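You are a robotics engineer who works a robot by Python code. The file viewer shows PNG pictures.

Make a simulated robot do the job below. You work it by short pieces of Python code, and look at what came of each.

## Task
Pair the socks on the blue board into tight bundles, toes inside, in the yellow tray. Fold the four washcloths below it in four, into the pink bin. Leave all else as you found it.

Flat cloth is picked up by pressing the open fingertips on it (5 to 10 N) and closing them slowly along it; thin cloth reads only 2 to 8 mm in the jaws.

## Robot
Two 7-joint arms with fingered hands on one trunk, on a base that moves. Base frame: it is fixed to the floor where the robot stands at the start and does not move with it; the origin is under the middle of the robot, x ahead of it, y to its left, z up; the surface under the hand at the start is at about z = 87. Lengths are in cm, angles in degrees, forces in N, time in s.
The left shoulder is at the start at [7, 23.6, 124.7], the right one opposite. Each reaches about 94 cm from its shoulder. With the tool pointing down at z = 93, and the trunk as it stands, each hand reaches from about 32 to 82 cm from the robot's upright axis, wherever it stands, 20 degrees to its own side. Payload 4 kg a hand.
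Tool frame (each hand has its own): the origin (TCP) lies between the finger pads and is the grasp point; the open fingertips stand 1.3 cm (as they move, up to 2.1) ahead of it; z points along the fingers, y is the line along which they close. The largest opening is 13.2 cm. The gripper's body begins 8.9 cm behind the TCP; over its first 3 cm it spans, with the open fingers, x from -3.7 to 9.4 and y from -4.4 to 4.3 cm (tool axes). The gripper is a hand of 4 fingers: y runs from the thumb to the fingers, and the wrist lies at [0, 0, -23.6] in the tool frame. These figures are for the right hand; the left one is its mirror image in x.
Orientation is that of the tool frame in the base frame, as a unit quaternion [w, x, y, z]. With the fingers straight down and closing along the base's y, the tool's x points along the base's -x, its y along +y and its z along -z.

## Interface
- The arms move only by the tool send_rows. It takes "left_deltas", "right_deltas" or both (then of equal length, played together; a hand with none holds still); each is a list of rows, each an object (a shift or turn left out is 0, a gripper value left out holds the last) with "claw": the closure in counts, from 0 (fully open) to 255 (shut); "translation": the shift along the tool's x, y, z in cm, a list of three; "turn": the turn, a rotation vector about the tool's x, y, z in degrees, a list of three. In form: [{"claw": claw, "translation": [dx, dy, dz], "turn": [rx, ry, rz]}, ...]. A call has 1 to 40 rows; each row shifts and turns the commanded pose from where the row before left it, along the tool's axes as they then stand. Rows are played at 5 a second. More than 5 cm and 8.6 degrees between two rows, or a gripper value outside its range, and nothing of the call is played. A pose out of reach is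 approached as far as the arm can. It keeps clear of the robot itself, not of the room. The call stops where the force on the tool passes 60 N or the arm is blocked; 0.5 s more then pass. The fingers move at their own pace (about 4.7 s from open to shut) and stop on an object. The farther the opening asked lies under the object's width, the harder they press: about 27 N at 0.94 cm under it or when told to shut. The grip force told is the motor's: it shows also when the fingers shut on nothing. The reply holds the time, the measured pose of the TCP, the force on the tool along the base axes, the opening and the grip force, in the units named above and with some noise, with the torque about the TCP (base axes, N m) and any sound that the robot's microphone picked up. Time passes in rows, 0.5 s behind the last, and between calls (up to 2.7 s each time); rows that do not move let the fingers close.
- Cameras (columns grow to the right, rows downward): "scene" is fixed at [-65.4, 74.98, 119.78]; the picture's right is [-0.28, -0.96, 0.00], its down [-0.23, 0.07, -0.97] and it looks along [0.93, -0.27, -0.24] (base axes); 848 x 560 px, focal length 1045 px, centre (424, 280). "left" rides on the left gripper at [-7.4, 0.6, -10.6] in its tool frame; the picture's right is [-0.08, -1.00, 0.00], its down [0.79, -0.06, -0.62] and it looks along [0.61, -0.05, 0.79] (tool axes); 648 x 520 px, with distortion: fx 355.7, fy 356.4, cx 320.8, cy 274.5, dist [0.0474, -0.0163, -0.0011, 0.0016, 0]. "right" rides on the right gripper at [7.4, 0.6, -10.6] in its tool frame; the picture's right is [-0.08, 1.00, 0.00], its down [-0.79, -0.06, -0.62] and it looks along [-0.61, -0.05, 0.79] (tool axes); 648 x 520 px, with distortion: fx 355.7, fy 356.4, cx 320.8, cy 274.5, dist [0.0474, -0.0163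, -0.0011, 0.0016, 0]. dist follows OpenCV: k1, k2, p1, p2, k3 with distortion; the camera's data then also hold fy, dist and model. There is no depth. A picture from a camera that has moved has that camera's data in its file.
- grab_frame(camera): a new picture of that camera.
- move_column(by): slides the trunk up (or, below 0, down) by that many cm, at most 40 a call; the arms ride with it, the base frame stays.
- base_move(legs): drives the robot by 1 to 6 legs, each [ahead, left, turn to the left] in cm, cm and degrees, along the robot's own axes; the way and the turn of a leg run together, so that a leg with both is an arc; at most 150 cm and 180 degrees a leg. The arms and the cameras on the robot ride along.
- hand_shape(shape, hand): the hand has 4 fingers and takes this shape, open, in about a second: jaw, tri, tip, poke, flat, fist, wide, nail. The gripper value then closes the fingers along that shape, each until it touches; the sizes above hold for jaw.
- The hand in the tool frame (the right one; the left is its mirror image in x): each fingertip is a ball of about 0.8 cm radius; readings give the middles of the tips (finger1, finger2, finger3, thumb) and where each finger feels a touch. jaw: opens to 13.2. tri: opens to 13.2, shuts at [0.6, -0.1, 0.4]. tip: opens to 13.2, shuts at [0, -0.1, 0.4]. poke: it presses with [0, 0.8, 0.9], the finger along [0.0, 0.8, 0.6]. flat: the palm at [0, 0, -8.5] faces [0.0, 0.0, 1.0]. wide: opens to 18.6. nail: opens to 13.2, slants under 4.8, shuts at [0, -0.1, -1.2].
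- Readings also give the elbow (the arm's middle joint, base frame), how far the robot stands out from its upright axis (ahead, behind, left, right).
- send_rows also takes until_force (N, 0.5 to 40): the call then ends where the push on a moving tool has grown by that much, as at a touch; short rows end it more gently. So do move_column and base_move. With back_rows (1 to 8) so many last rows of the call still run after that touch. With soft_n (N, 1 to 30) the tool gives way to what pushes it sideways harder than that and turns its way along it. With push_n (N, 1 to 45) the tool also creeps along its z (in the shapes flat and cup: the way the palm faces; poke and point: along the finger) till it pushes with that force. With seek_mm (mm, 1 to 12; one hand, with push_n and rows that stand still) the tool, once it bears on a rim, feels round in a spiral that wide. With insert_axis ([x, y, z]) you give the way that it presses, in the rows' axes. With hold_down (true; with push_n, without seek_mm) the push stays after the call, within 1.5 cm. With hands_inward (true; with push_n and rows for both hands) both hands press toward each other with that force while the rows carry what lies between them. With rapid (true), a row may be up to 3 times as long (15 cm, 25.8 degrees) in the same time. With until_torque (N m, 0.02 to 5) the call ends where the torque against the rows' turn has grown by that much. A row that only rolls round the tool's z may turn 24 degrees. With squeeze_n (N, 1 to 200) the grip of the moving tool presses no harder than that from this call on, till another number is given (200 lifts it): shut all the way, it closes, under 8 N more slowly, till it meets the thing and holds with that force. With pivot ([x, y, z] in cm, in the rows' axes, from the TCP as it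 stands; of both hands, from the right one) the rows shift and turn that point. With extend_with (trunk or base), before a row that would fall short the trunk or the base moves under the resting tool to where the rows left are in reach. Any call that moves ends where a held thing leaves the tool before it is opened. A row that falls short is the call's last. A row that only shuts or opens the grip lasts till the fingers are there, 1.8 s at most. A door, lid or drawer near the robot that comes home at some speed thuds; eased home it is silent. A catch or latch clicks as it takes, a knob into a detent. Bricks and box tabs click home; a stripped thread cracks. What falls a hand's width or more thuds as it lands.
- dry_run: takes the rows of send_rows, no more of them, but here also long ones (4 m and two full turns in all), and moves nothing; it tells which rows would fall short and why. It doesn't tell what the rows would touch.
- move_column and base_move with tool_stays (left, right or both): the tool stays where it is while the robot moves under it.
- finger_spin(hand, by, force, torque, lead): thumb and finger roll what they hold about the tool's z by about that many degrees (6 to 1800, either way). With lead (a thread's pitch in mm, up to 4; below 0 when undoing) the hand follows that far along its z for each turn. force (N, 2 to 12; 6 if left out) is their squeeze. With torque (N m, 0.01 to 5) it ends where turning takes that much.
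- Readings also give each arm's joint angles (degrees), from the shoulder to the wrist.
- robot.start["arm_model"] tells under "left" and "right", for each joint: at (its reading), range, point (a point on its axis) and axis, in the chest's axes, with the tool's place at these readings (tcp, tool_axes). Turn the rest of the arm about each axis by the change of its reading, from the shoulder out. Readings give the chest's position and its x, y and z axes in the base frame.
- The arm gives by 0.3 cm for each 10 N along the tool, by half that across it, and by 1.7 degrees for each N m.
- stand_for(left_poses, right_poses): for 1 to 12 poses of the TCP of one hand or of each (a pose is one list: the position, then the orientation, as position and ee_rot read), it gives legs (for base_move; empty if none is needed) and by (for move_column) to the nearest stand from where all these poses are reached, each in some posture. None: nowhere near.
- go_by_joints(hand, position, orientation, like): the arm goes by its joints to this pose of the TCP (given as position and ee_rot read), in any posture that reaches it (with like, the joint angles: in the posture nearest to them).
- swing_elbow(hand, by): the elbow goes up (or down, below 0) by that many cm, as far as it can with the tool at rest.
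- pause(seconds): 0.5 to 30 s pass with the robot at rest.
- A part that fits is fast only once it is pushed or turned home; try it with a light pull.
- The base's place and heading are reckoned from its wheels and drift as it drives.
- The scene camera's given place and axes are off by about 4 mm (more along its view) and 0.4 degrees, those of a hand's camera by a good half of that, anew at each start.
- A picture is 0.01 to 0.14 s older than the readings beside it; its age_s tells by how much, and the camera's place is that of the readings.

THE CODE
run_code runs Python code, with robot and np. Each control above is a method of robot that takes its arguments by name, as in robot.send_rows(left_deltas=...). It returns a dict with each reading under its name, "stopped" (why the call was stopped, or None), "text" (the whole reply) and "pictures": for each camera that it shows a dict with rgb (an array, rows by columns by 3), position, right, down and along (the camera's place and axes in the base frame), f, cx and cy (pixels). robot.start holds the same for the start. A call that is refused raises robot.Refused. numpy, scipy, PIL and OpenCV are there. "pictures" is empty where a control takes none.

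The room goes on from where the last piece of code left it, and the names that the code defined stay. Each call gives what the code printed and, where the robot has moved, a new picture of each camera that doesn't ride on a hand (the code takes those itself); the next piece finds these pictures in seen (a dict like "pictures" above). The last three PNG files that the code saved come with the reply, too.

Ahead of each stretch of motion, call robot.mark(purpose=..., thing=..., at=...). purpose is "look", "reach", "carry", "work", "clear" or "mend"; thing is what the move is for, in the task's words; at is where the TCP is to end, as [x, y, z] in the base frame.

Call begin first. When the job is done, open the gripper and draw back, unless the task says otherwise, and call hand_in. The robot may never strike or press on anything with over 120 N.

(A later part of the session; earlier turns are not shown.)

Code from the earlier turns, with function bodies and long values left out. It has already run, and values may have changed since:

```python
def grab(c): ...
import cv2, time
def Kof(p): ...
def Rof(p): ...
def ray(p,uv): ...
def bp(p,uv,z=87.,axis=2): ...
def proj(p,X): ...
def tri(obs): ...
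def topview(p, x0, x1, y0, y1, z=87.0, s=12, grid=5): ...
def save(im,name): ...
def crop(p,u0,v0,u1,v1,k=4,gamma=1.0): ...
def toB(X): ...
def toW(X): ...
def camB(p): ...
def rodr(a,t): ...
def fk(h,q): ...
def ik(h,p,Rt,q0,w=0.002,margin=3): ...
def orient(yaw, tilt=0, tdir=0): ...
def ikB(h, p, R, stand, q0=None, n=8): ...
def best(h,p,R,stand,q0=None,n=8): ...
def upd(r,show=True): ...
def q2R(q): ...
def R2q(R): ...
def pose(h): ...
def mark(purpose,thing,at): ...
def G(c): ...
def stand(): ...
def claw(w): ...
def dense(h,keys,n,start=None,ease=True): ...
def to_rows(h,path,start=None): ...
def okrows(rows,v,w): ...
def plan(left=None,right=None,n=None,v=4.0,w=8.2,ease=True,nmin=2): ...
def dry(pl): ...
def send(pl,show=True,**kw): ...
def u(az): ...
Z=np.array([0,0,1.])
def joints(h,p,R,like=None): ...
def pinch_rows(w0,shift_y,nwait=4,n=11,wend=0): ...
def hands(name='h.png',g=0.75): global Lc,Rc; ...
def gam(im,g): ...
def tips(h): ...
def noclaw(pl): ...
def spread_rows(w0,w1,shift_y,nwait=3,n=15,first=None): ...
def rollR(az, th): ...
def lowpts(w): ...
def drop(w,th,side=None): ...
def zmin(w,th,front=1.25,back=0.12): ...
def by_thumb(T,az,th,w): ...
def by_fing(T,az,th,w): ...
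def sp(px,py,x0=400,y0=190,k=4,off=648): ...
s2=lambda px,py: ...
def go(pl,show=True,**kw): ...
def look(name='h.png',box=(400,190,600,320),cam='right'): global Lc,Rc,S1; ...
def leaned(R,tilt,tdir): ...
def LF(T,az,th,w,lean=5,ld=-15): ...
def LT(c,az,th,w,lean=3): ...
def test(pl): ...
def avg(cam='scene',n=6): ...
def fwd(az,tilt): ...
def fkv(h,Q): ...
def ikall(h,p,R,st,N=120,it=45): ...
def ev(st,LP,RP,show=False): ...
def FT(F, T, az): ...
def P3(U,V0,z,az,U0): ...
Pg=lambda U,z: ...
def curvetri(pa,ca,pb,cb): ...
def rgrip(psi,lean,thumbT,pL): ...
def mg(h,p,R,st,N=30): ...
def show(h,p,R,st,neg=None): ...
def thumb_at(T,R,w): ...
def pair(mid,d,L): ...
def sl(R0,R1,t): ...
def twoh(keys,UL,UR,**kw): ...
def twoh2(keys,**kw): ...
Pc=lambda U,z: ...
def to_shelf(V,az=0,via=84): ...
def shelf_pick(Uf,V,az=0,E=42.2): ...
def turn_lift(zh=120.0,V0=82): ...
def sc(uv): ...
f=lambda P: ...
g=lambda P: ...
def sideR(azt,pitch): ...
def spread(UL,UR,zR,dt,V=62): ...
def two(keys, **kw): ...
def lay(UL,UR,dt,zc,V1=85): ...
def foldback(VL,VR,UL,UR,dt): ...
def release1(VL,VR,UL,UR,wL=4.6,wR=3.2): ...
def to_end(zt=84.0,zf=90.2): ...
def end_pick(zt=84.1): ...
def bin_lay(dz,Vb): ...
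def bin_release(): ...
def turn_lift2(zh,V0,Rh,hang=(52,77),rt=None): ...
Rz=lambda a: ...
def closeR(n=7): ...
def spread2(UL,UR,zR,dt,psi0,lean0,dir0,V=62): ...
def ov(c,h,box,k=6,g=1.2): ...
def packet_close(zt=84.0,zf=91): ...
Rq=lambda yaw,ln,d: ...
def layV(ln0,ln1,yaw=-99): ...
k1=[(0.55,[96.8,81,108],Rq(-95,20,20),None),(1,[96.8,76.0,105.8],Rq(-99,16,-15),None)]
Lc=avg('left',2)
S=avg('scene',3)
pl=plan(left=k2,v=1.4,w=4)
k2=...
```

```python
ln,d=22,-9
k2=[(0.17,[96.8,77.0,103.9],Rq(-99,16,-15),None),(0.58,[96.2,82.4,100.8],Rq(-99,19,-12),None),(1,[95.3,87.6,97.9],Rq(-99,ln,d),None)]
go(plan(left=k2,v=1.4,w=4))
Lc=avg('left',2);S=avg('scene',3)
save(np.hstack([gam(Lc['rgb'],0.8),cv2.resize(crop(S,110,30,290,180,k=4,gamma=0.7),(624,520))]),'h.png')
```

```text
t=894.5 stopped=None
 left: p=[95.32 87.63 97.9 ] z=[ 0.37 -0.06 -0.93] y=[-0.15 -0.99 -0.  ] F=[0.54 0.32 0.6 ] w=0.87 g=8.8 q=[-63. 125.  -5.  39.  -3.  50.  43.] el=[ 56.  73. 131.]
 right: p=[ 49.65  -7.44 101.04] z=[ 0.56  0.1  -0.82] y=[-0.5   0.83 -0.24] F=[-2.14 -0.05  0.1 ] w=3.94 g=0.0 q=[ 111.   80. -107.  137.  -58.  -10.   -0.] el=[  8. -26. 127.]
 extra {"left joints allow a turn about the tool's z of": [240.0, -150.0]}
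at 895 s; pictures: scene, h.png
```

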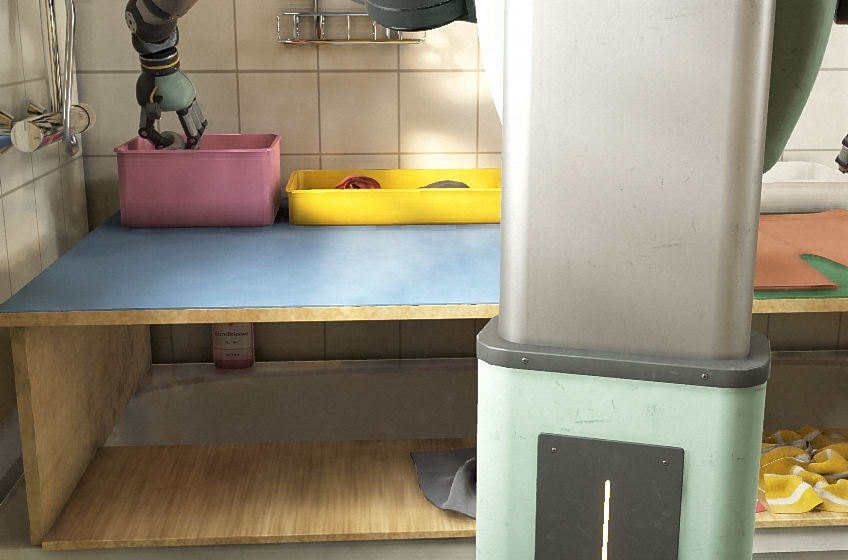

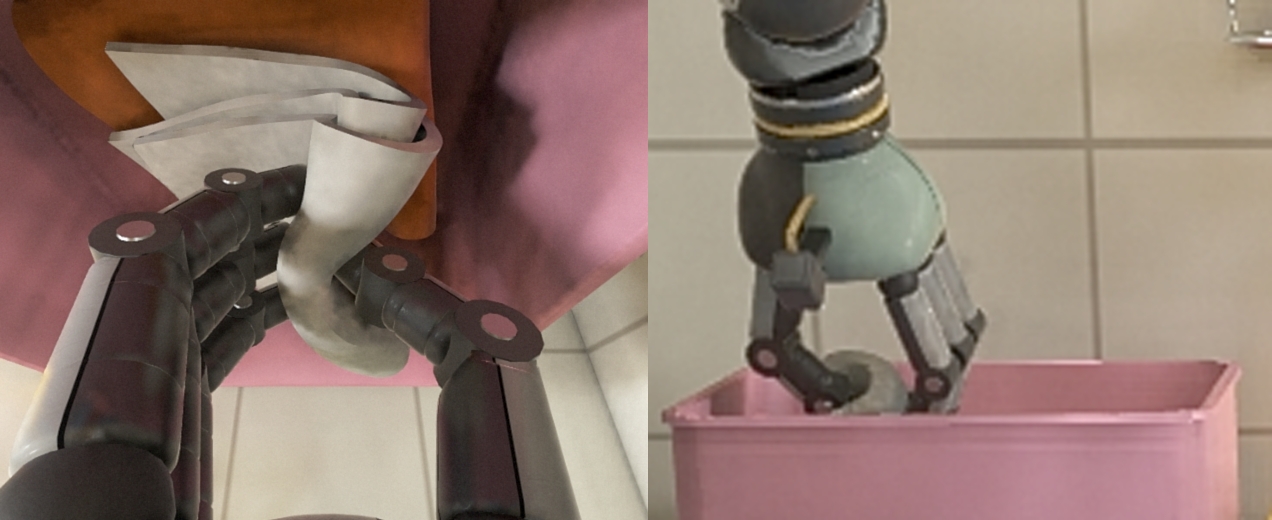

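```python
Lc=avg('left',5)
for n,uv,z in [('CD',(107,47),93),('B',(111,138),93.5),('A',(135,146),94),('CDmid',(300,55),93.5),('or R far',(110,128),92.3),('or L far',(432,235),93.5),('or L',(430,10),93),('or R near',(15,5),92.3)]:
    print(n,bp(Lc,uv,z).round(1))
save(crop(Lc,80,20,460,260,k=4,gamma=0.75),'h.png')
```

```text
CD [90.5 81.  93. ]
B [93.6 79.4 93.5]
A [93.6 80.5 94. ]
CDmid [90.9 87.3 93.5]
or R far [94.  78.7 92.3]
or L far [100.5  93.1  93.5]
or L [90.2 91.1 93. ]
or R near [89.5 78.4 92.3]
at 895 s; pictures: h.png
```

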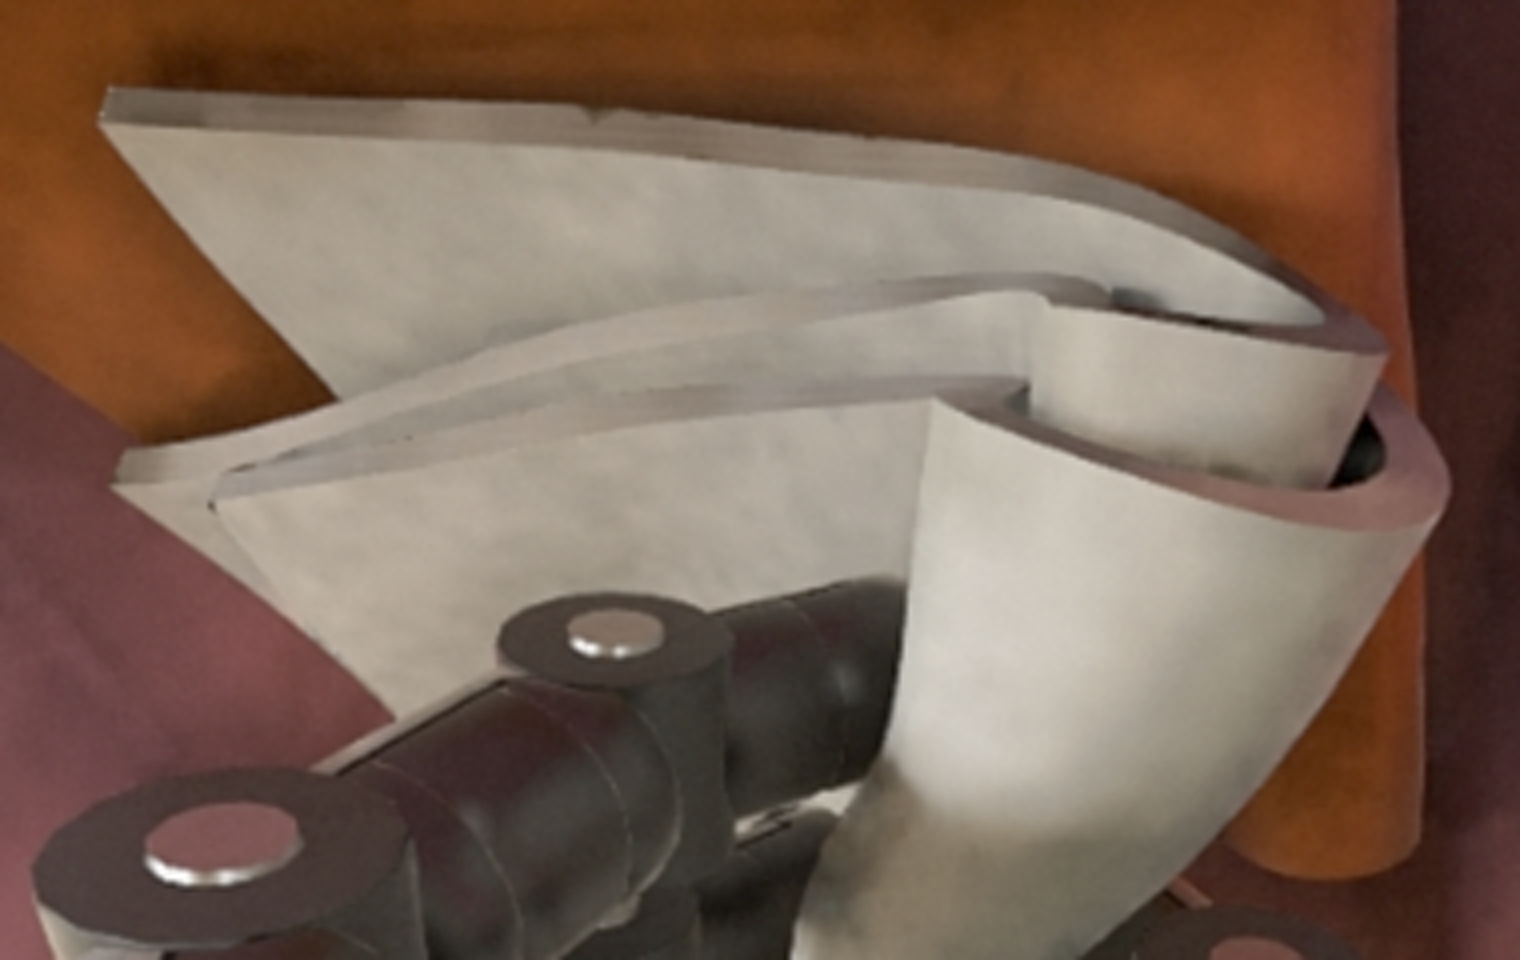

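```python
p,R=pose('left')
mark('clear','white washcloth in the pink bin',[91,87,108])
k3=[(0.42,p+np.array([-0.2,-0.2,0.4]),R,claw(2.9)),(0.64,p+np.array([-1.0,0.5,3.0]),R,claw(3.3)),(0.8,p+np.array([-2.3,0.6,6.3]),R,None),(1,[91,87,108],Rq(-85,26,0),None)]
pl=plan(left=k3,v=1.8,w=5,nmin=15,ease=False);print(len(pl['left_deltas']),test(pl))
go(pl,squeeze_n=12)
Lc=avg('left',3);S=avg('scene',3)
save(np.hstack([gam(Lc['rgb'],0.8),cv2.resize(crop(S,110,30,290,180,k=4,gamma=0.7),(624,520))]),'h.png')
```

```text
15 (True, 'every row is in reach')
t=899.7 stopped=None
 left: p=[ 90.99  86.92 108.02] z=[ 0.44  0.   -0.9 ] y=[ 0.08 -1.    0.03] F=[0.64 0.34 0.5 ] w=3.19 g=0.1 q=[-28. 130. -25.  66. -14.  39.  50.] el=[ 49.  74. 142.]
 right: p=[ 49.63  -7.45 101.04] z=[ 0.56  0.1  -0.82] y=[-0.5   0.83 -0.24] F=[-2.14 -0.05  0.1 ] w=3.94 g=0.0 q=[ 111.   80. -107.  137.  -58.  -10.   -0.] el=[  8. -26. 127.]
 extra {"left joints allow a turn about the tool's z of": [290.0, -160.0]}
at 900 s; pictures: scene, h.png
```

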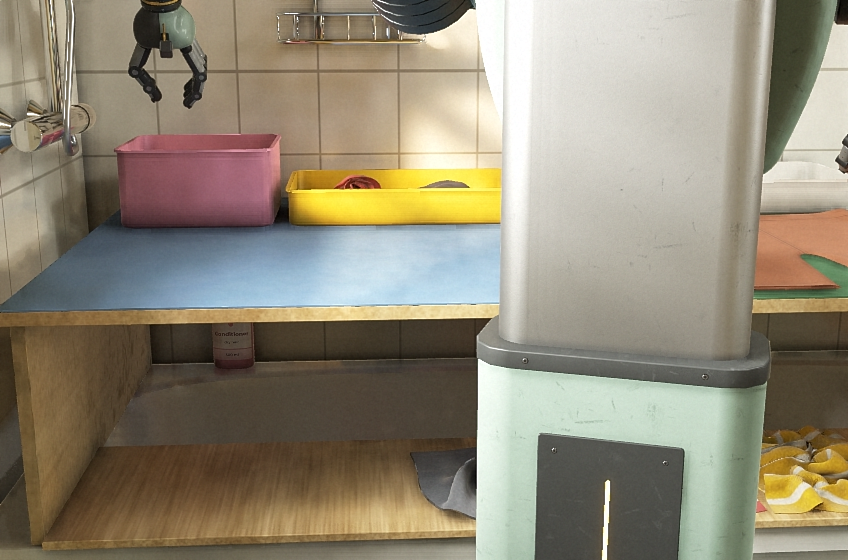

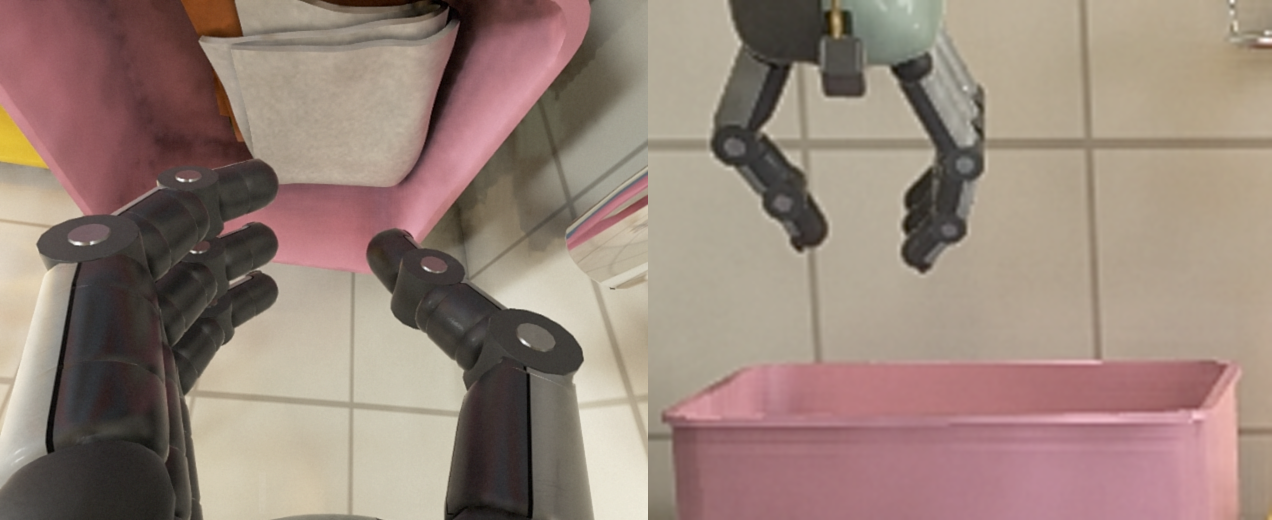

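```python
Lbin3=Lc
mark('reach','grey washcloth on the shelf',[42,44,57])
pl=plan(left=[(1,[85,84.5,111],Rq(-50,24,3),None)],v=2.6,w=7,ease=False);print(len(pl['left_deltas']),test(pl))
go(pl)
Lc=avg('left',2);Lbin3b=Lc
save(crop(Lc,100,0,560,300,k=3,gamma=0.8),'h.png')
pl=plan(left=[(1,[65,83,107],fwd(5,38),claw(4.2))],v=3.4,w=7);print(len(pl['left_deltas']),test(pl))
go(pl)
```

```text
5 (True, 'every row is in reach')
t=901.3 stopped=None
 left: p=[ 85.1   84.55 110.97] z=[ 0.41  0.02 -0.91] y=[ 0.59 -0.77  0.24] F=[0.64 0.34 0.5 ] w=3.19 g=0.1 q=[ -9. 131. -26.  81. -32.  33.  76.] el=[ 43.  76. 145.]
 right: p=[ 49.69  -7.47 101.02] z=[ 0.56  0.1  -0.82] y=[-0.5   0.83 -0.24] F=[-2.17 -0.36  0.2 ] w=3.94 g=0.0 q=[ 111.   80. -107.  137.  -58.  -10.   -0.] el=[  8. -26. 127.]
 extra {"left joints allow a turn about the tool's z of": [270.0, -120.0]}
11 (True, 'every row is in reach')
t=904.1 stopped=None
 left: p=[ 64.89  82.86 107.18] z=[ 0.61  0.05 -0.79] y=[0.79 0.07 0.61] F=[0.35 0.28 0.6 ] w=4.03 g=0.0 q=[ 48. 142. -69. 128. -28.   4. 120.] el=[ 19.  81. 143.]
 right: p=[ 49.64  -7.52 101.04] z=[ 0.56  0.1  -0.82] y=[-0.5   0.83 -0.24] F=[-2.51 -0.23  0.4 ] w=3.94 g=0.0 q=[ 111.   80. -107.  137.  -58.  -10.   -0.] el=[  8. -26. 127.]
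 extra {"left joints allow a turn about the tool's z of": [290.0, -50.0]}
at 904 s; pictures: scene, h.png
```

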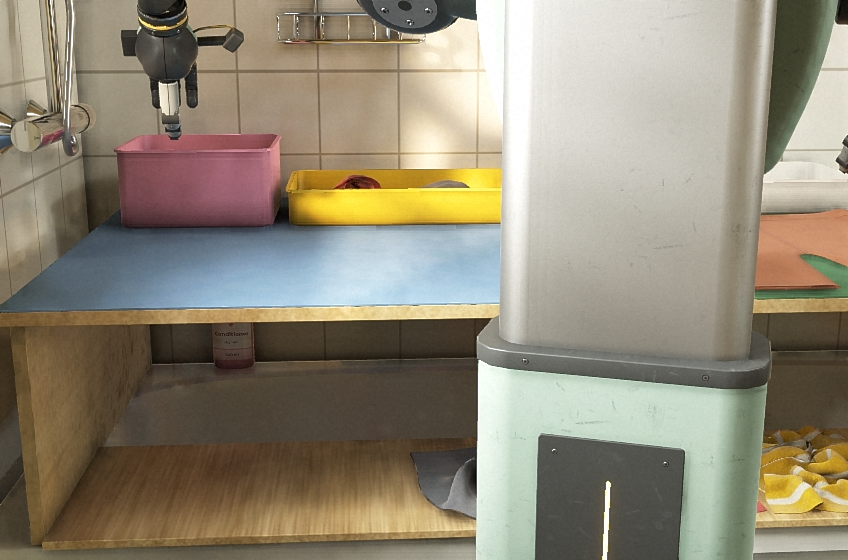

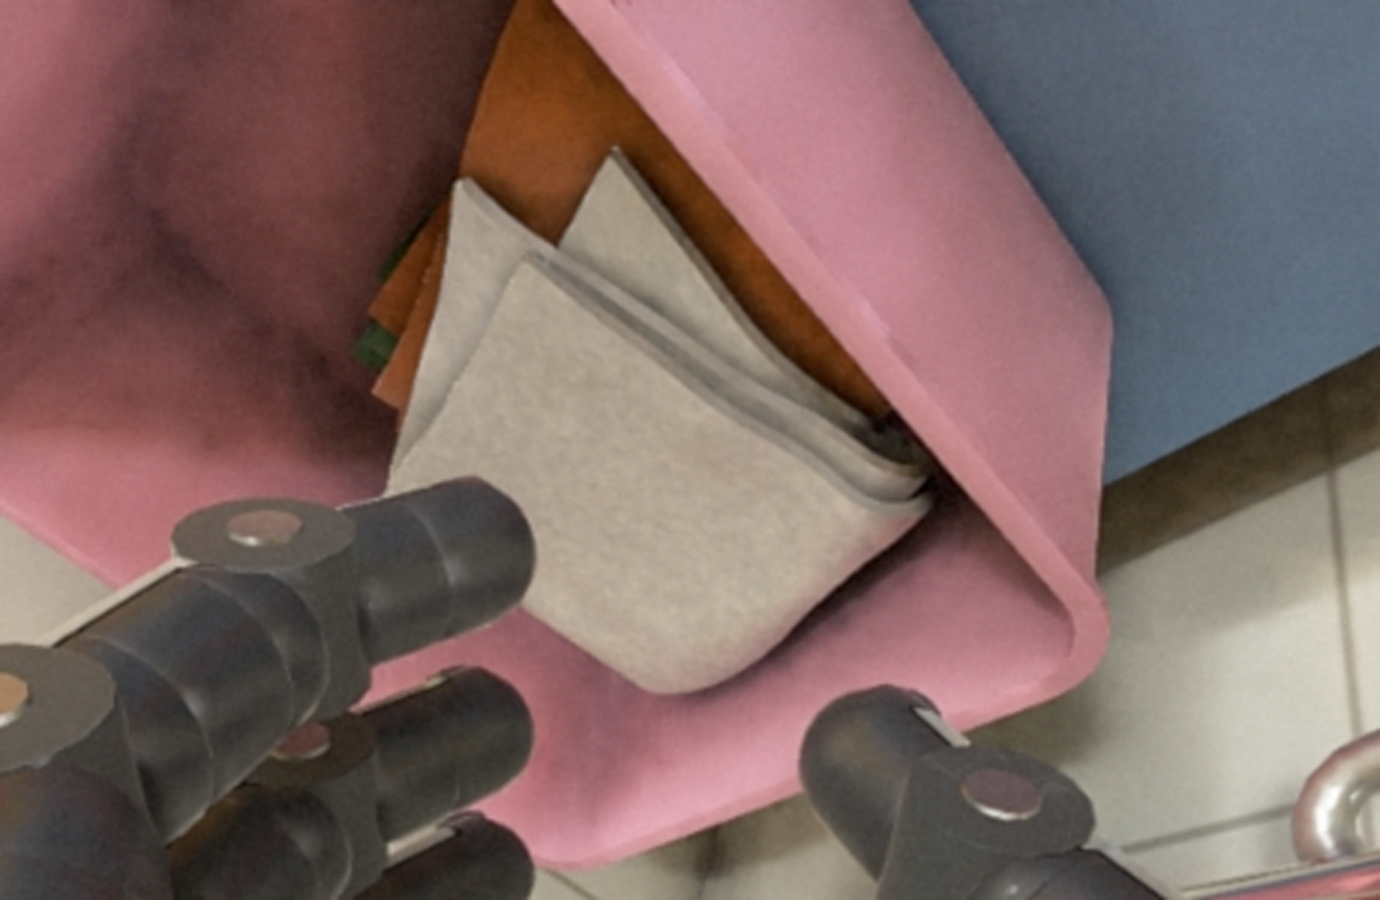

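```python
c3=lambda x,y:(100+x/3,y/3)
for n,a,b_ in [('A',(229,47),c3(527,258)),('B',(200,38),c3(457,182)),('fold near',(460,17),c3(930,505)),('fold far',(398,184),c3(672,690))]:
    print(n,tri([(Lbin3,a),(Lbin3b,b_)]))
print('D',bp(Lbin3b,c3(612,150),93))
r=upd(robot.base_move(legs=[[0,0,75]],tool_stays='left'))
print(stand())
S=avg('scene',8)
save(crop(S,400,420,570,535,k=8,gamma=0.7),'s.png')
for uv in [(486,520),(550,516),(412,452),(440,507),(492,507)]:
    print(uv,bp(S,sc(uv),56.9).round(1)+np.array([1.2,0.45,0]))
```

```text
A (array([93.13, 81.23, 94.83]), [0.06537268278814097, 0.06537268278816699])
B (array([94.27, 79.12, 93.  ]), [0.14396613198143332, 0.1439661319814429])
fold near (array([90.1 , 93.01, 93.87]), [0.1658663995361375, 0.16586639953614565])
fold far (array([102.7 ,  94.35,  93.75]), [0.04037000087092029, 0.04037000087096636])
D [90.82 81.28 93.  ]
t=906.9 stopped=None
 left: p=[ 65.2   82.65 107.1 ] z=[ 0.61  0.05 -0.79] y=[0.79 0.07 0.61] F=[0.23 0.36 0.7 ] w=4.03 g=0.0 q=[ 29. 118. -35. 124. -42.  -2. 125.] el=[ 19.  88. 139.]
 right: p=[ 59.7    4.61 101.06] z=[ 0.51  0.26 -0.82] y=[-0.72  0.65 -0.24] F=[-2.4  -0.72  0.4 ] w=3.94 g=0.1 q=[ 111.   80. -107.  137.  -58.  -10.   -0.] el=[ 25. -25. 127.]
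 extra {'cut short': 'leg 1'}
(np.float64(13.27413880583352), np.float64(33.01601488616493), np.float64(-3.9000000000000004), 124.5)
(486, 520) [43.5  43.05 56.9 ]
(550, 516) [44.1  34.55 56.9 ]
(412, 452) [65.8  51.15 56.9 ]
(440, 507) [47.6  48.55 56.9 ]
(492, 507) [47.1  41.75 56.9 ]
at 907 s; pictures: scene, s.png
```

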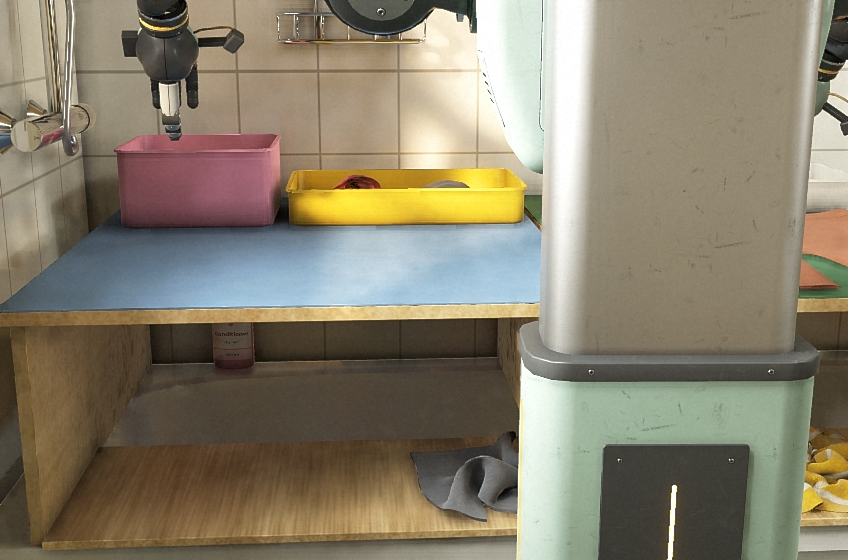

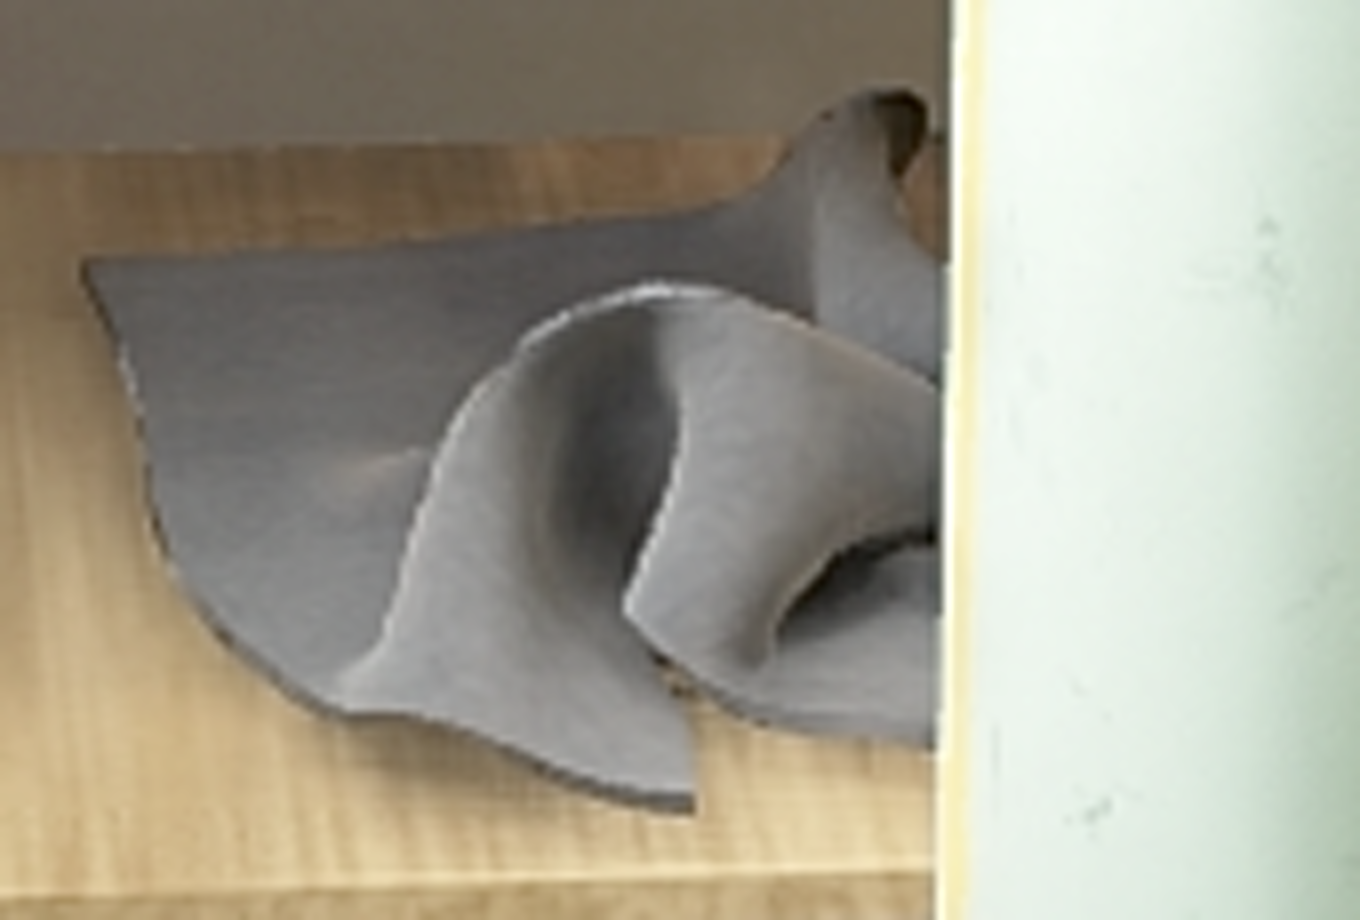

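```python
print(r['text'][:900])
```

```text
t: 906.9
left_position: [81.08, 67.15, 107.1]
left_ee_rot: [0.245, 0.71, 0.626, 0.212]
left_wrist_force: [0.3, 0.3, 0.7]
left_ft_torque: [-0.05, 0.11, -0.03]
left_gripper_width: 4.03
left_grasp_force: 0.0
left_shape: jaw
left_fingertips: [[-2.32, 2.86, 0.49], [-0.05, 2.76, 0.48], [2.33, 2.96, 0.49], [-0.07, -2.98, 0.35]]
left_joint angles: [29.3, 117.7, -35.1, 123.8, -41.8, -2.5, 124.8]
left_elbow: [37.21, 82.1, 138.51]
right_position: [59.34, -8.01, 101.06]
right_ee_rot: [0.299, -0.323, 0.898, -0.026]
right_wrist_force: [-2.5, -0.2, 0.4]
right_ft_torque: [0.03, -0.32, -0.03]
right_gripper_width: 3.94
right_grasp_force: 0.1
right_shape: jaw
right_fingertips: [[2.33, 2.85, 0.56], [-0.06, 2.85, 0.63], [-2.29, 2.87, 0.62], [-0.06, -3.05, 0.39]]
right_joint angles: [111.0, 79.6, -107.0, 137.1, -58.2, -10.2, -0.1]
right_elbow: [19.32, -29.61, 126.98]
trunk travel left (down, up): [-72.5, 21.5
at 907 s; pictures: none, as the robot has not moved
```

```python
r=upd(robot.swing_elbow(hand='left',by=-13))
hd=stand()[2]
r=upd(robot.base_move(legs=[[0,0,54.7-hd]],tool_stays='left'))
print(stand())
S=avg('scene',8)
save(crop(S,400,420,570,535,k=8,gamma=0.7),'s.png')
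```

```text
t=909.1 stopped=None
 left: p=[ 65.22  82.62 107.1 ] z=[ 0.61  0.05 -0.79] y=[0.79 0.07 0.61] F=[0.15 0.24 0.3 ] w=4.03 g=0.1 q=[ 86. 102. -71. 122. -69. -10. 118.] el=[ 20.  91. 126.]
 right: p=[ 59.68   4.57 101.06] z=[ 0.51  0.26 -0.82] y=[-0.72  0.66 -0.24] F=[-2.35 -0.5   0.1 ] w=3.94 g=0.1 q=[ 111.   80. -107.  137.  -58.  -10.   -0.] el=[ 25. -25. 127.]
t=917.8 stopped=None
 left: p=[ 65.82  82.01 107.03] z=[ 0.61  0.04 -0.79] y=[0.79 0.06 0.61] F=[-0.31  0.03  1.  ] w=4.03 g=0.0 q=[ 92.   5. -78.  64. -64.  -8.  96.] el=[ 19.  81. 126.]
 right: p=[ 62.26  57.42 101.01] z=[ 0.05  0.57 -0.82] y=[-0.94 -0.26 -0.24] F=[-1.09 -2.07  0.  ] w=3.94 g=0.0 q=[ 111.   80. -107.  138.  -58.  -10.    0.] el=[ 69.  12. 127.]
(np.float64(13.508090585174203), np.float64(33.26048689876214), np.float64(53.9), 124.54)
at 918 s; pictures: scene, s.png
```

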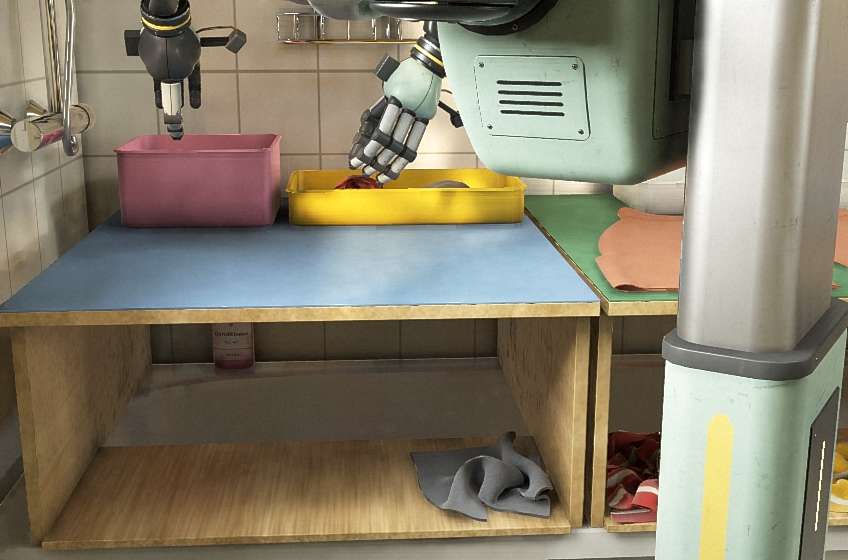

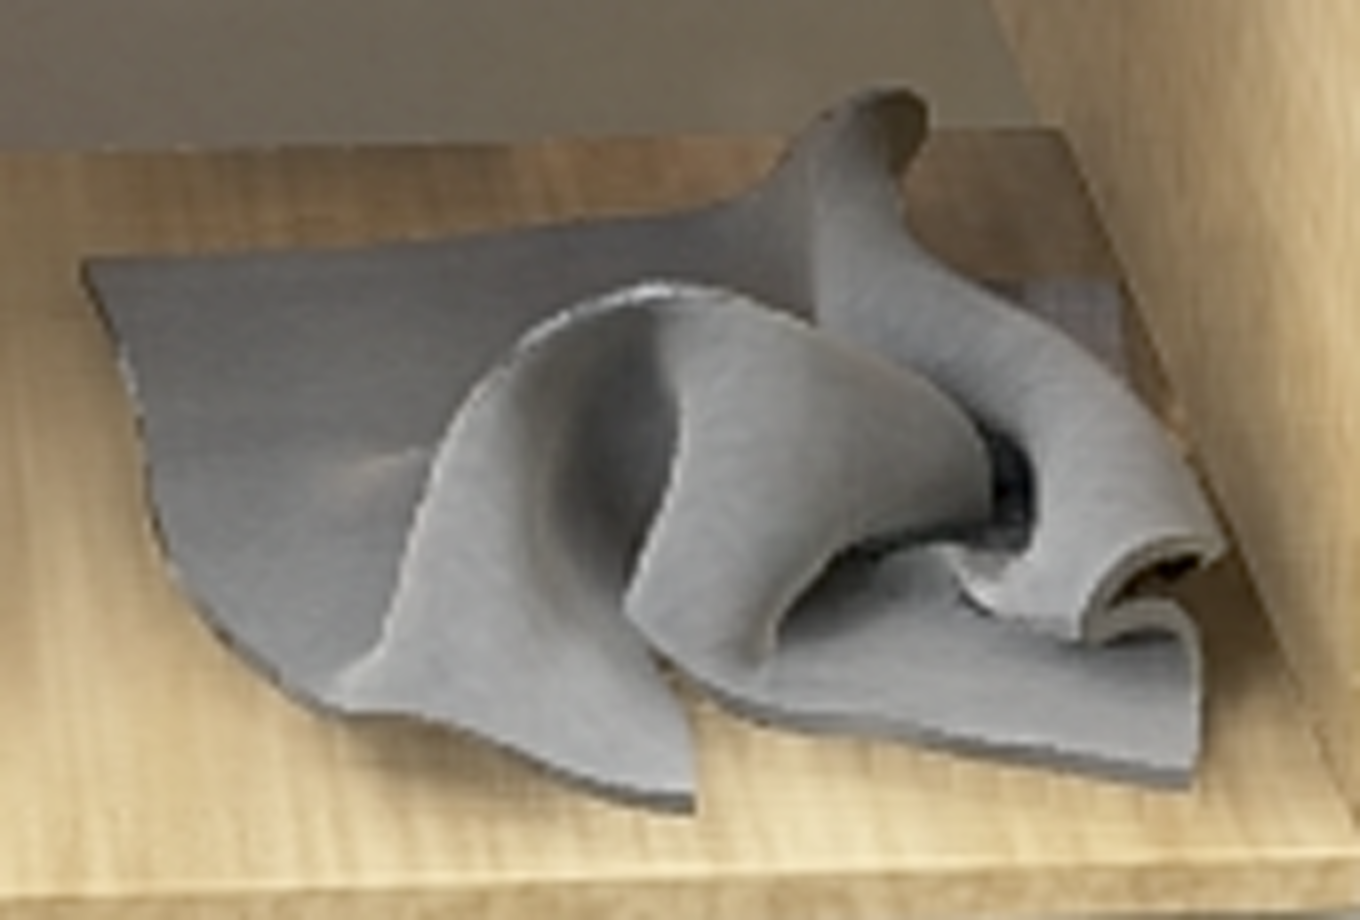

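```python
def to_shelf2(V,az=0,via=83):
    return plan(left=[(0.31,[37,via,102],fwd(5,38),None),(0.47,[29.5,via-1,90],fwd(5,40),None),(0.72,[31.5,(via+1.3*V)/2.3,73],fwd(az/2,42),None),(1,[38.3,V,62.8],fwd(az,40),claw(4.6))],v=4.4,w=6)
for az in (10,20):
    pl=to_shelf2(45,az);print(az,len(pl['left_deltas']),test(pl) if len(pl['left_deltas'])<=40 else None)
```

```text
10 38 (True, 'every row is in reach')
20 38 (True, 'every row is in reach')
at 918 s; pictures: scene
```

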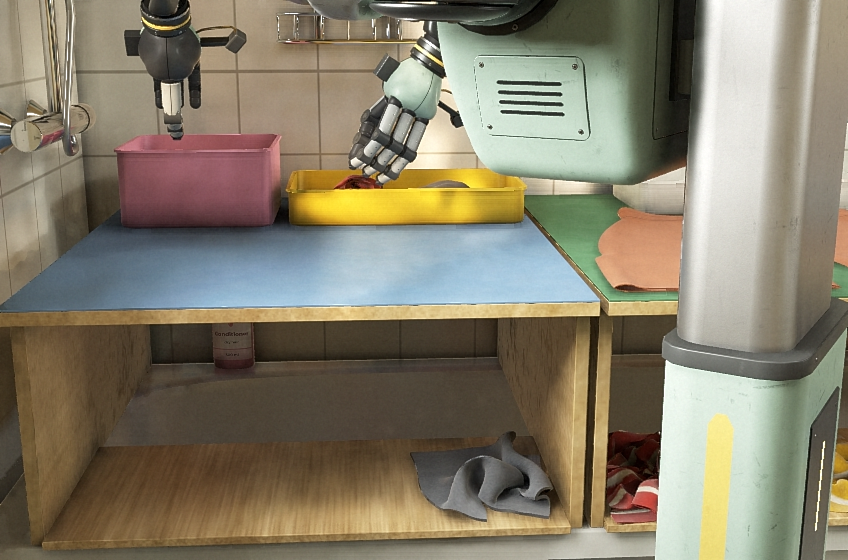

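```python
def longtest(keys,n=36):
    return test({'left_deltas':to_rows('left',dense('left',keys,n,ease=False))})
for az in (-15,-5,5,15,25):
    V=45.2;Uf=46.3;E=42.0
    Pg=lambda U,z:P3(U,V,z,az,Uf)
    k=[(0.15,[37,83,102],fwd(5,38),None),(0.25,[29.5,82,90],fwd(5,40),None),(0.4,[31.5,61,73],fwd(az/2,42),None),(0.55,[38.3,V,62.8],fwd(az,40),None),
       (0.7,*FT(Pg(Uf,57.6),Pg(E-1.05,54),az)),(0.85,*FT(Pg(E+0.2,57.6),Pg(E-1.05,55.3),az)),(1,*FT(Pg(E-0.3,57.6),Pg(E-1.3,55.6),az))]
    print(az,longtest(k))
```

```text
-15 (True, 'every row is in reach')
-5 (True, 'every row is in reach')
5 (True, 'every row is in reach')
15 (True, 'every row is in reach')
25 (False, "left hand would fall short: row 34, 35, 36 (row 34: the arm would meet the robot's body; short by 0.4 cm and 3.0 degrees; the last pose is in reach with the trunk moved b")
at 918 s; pictures: scene
```

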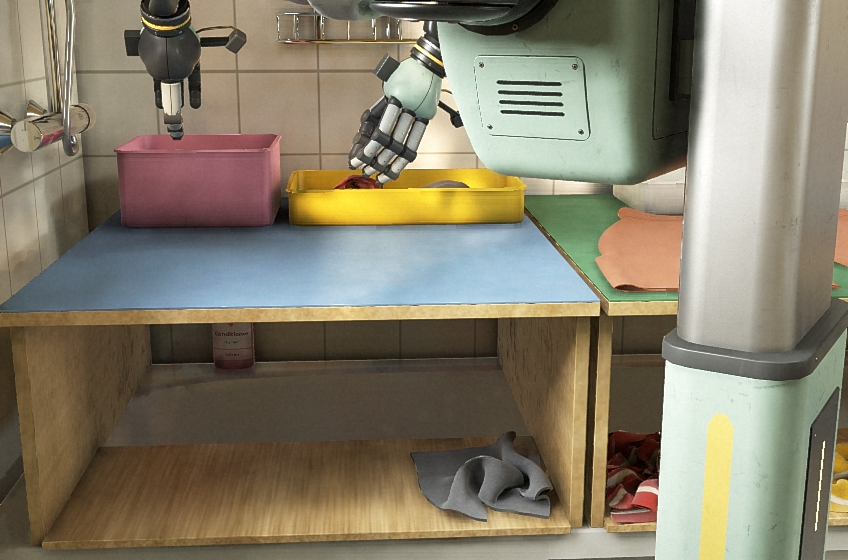

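```python
go(to_shelf2(45,6))
Lc=avg('left',3)
save(np.hstack([cv2.resize(gam(Lc['rgb'],0.8),(897,720)),cv2.resize(gam(topview(Lc,38,58,35,55,56.9,s=36,grid=2),0.8),(720,720))]),'h.png')
```

```text
t=926.4 stopped=None
 left: p=[38.12 45.18 62.66] z=[ 0.64  0.07 -0.77] y=[0.76 0.08 0.64] F=[-0.36  0.23  1.3 ] w=4.5 g=0.2 q=[  14.   18. -102.   96.   34.  -46.   25.] el=[-4. 64. 91.]
 right: p=[ 62.25  57.4  101.02] z=[ 0.05  0.57 -0.82] y=[-0.94 -0.26 -0.24] F=[-0.82 -1.91  0.1 ] w=3.94 g=0.0 q=[ 111.   80. -107.  137.  -58.  -10.    0.] el=[ 69.  12. 127.]
 extra {"left joints allow a turn about the tool's z of": [260.0, -170.0]}
at 926 s; pictures: scene, h.png
```

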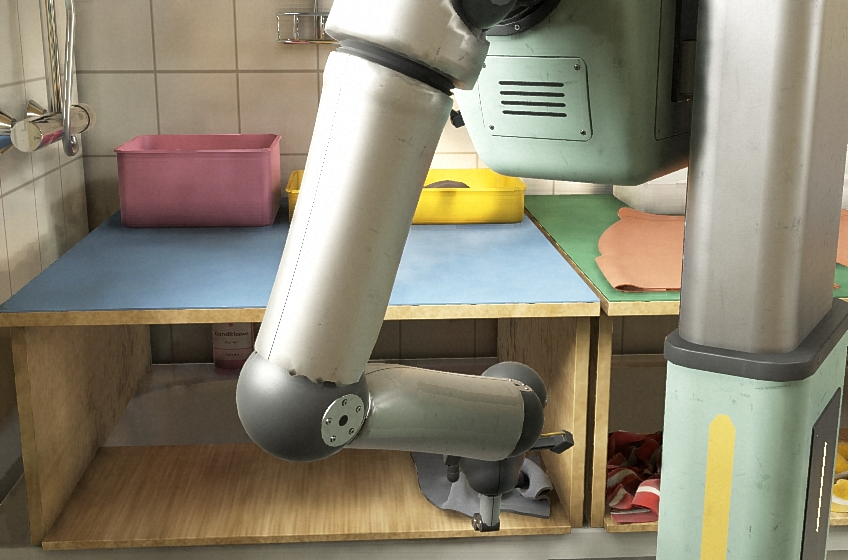

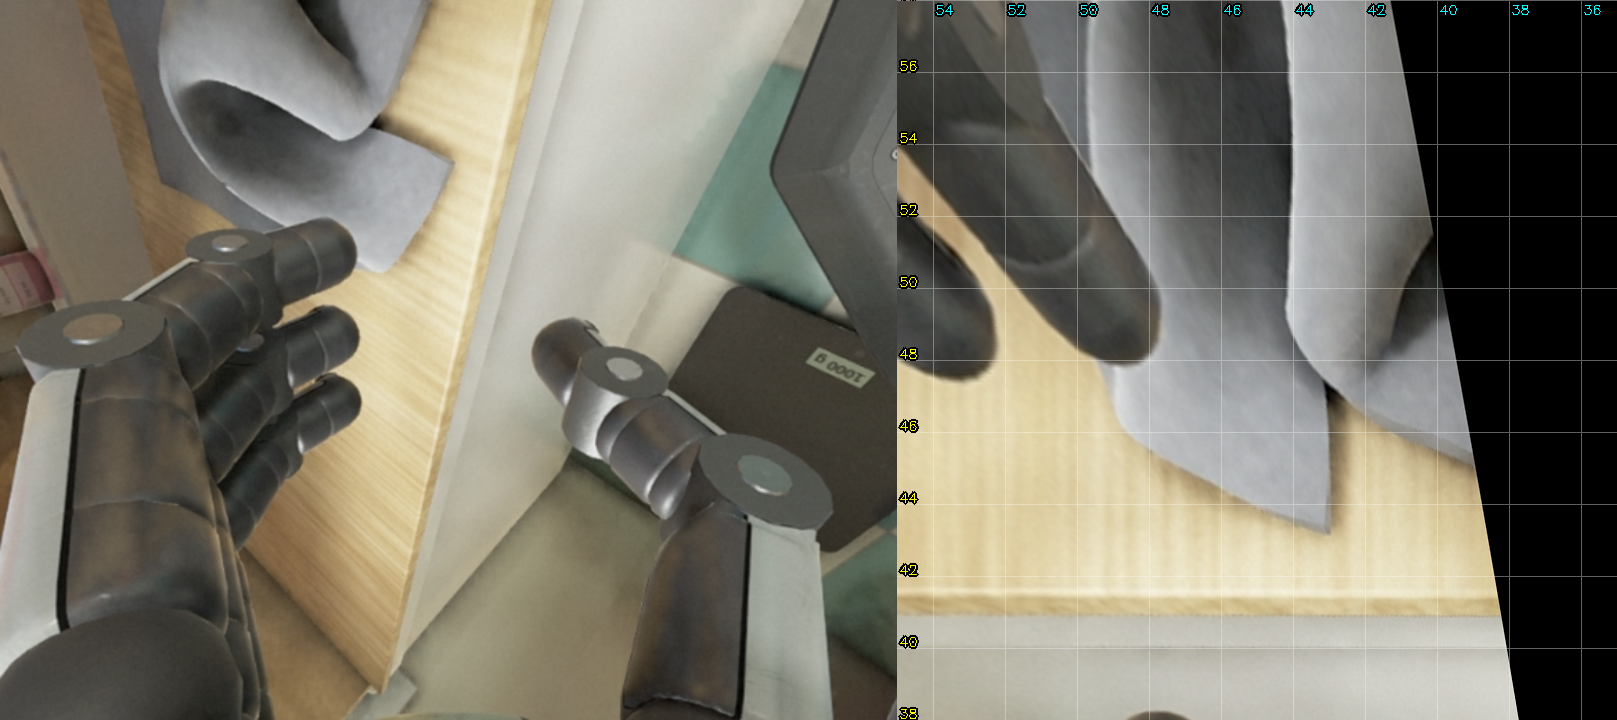

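```python
c8=lambda x,y:sc((400+x/8,420+y/8))
for n,a,b_ in [('corner',(328,117),c8(693,800)),('loop',(250,101),c8(625,605)),('ridge front',(275,196),c8(345,695)),('ridge top',(163,133),c8(515,355))]:
    print(n,tri([(Lc,a),(S,b_)]))
for uv in [(340,40),(388,40)]: pass
print([bp(Lc,uv,56.5).round(2) for uv in [(388,15),(350,160),(310,350)]])
save(crop(Lc,110,30,400,230,k=4,gamma=0.9),'h.png')
```

```text
corner (array([42.89, 42.68, 56.89]), [0.3515285913661459, 0.3515285913661669])
loop (array([46.81, 43.16, 58.35]), [0.19154726495093932, 0.19154726495092894])
ridge front (array([45.28, 47.94, 57.67]), [0.20004222789663528, 0.20004222789665438])
ridge top (array([48.57, 44.76, 62.11]), [0.19542680316771527, 0.19542680316772132])
[array([41.44, 38.77, 56.5 ]), array([41.7 , 44.63, 56.5 ]), array([41.55, 60.49, 56.5 ])]
at 926 s; pictures: h.png
```

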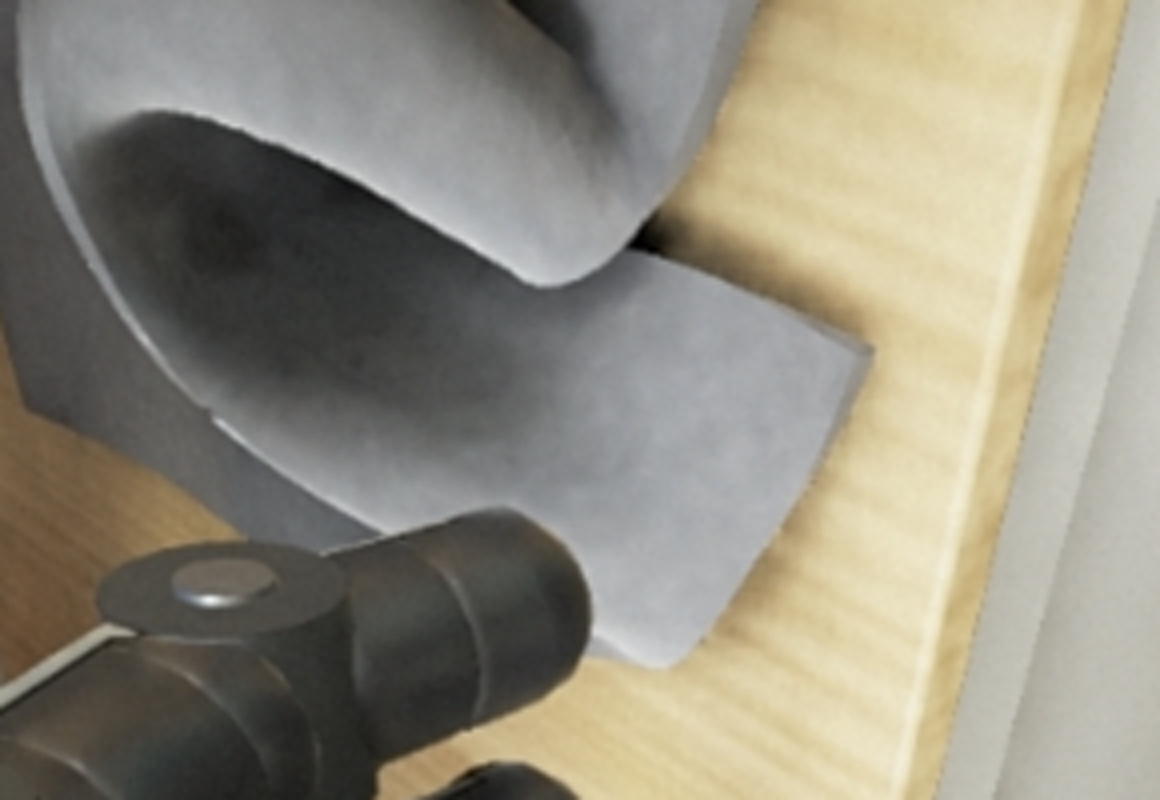

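```python
Uf,V,az,E=46.2,45.1,-12,41.7
Pg=lambda U,z:P3(U,V,z,az,Uf)
Ut=E-1.05
dz=(Uf-Ut)*np.tan(np.radians(35))
p1,R1,c1=FT(Pg(Uf-2.0,60.8),Pg(Ut-2.2,60.8-dz-0.3),az)
p2,R2,c2=FT(Pg(Uf,58.7),Pg(Ut,58.7-dz),az)
go(plan(left=[(0.55,p1,R1,c1),(1,p2,R2,c2)],v=2,w=4,nmin=7),show=False,squeeze_n=12)
r=send(plan(left=[(1,p2-1.7*Z,R2,None)],n=7,ease=False),show=False,until_force=2.5)
print(r['stopped'],np.array(r['left_wrist_force']),tips('left'))
look('h.png',(400,400,600,560),'left')
```

```text
stopped in row 7 (left hand): the force on the tool changed by as much as was asked; the commanded pose now lies on the row's line, as far along as the tool got [-0.7  0.6  2.8] [[45.67 42.81 57.67]
 [46.24 44.98 57.67]
 [46.69 47.3  57.69]
 [40.65 46.16 53.66]]
at 931 s; pictures: scene, h.png
```

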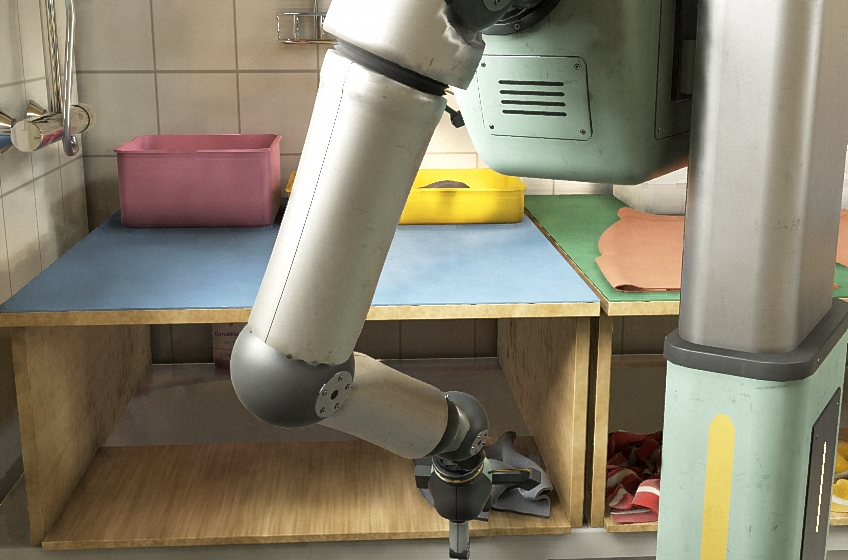

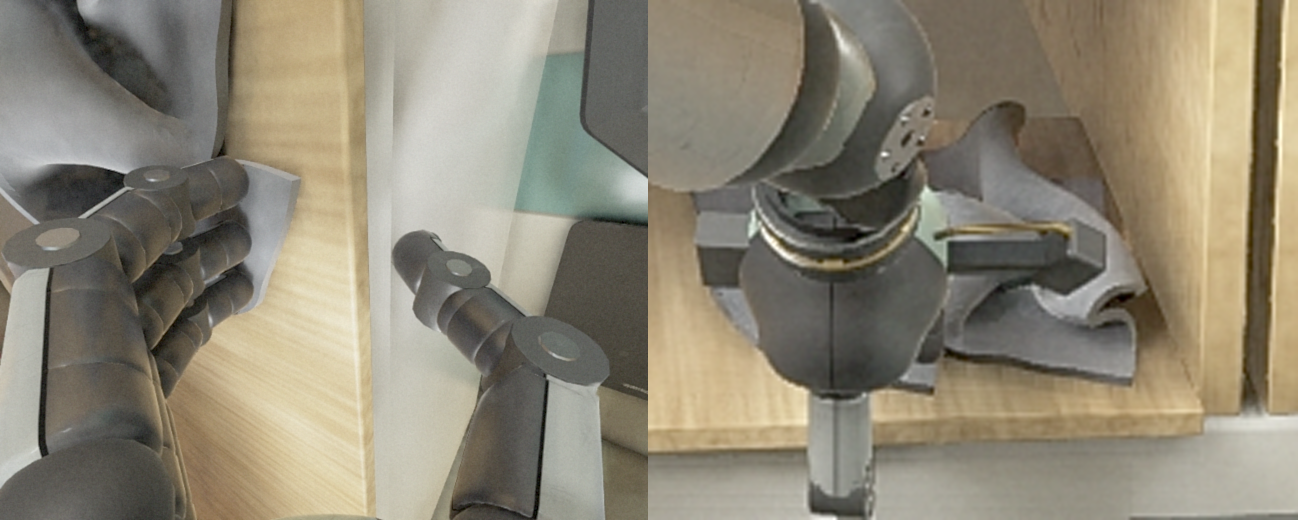

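```python
zf=tips('left')[:3,2].mean()-0.06
k=[(0.15,*FT(Pg(Uf-0.1,zf),Pg(Ut,zf-dz+0.1),az)),(1,*FT(Pg(43.3,zf),Pg(Ut-1.3,zf-3.2),az))]
pl=plan(left=k,n=9,ease=False); pl['left_deltas']=[{}]+pl['left_deltas']
go(pl,show=False,push_n=4,squeeze_n=12); print(tips('left'))
Lc=avg('left',2)
save(np.hstack([gam(Lc['rgb'],0.8),cv2.resize(gam(topview(Lc,38,52,38,52,56.9,s=36,grid=2),0.8),(520,520))]),'h.png')
```

```text
[[43.64 43.35 57.6 ]
 [44.19 45.54 57.52]
 [44.58 47.93 57.57]
 [40.13 46.47 54.27]]
at 933 s; pictures: scene, h.png
```

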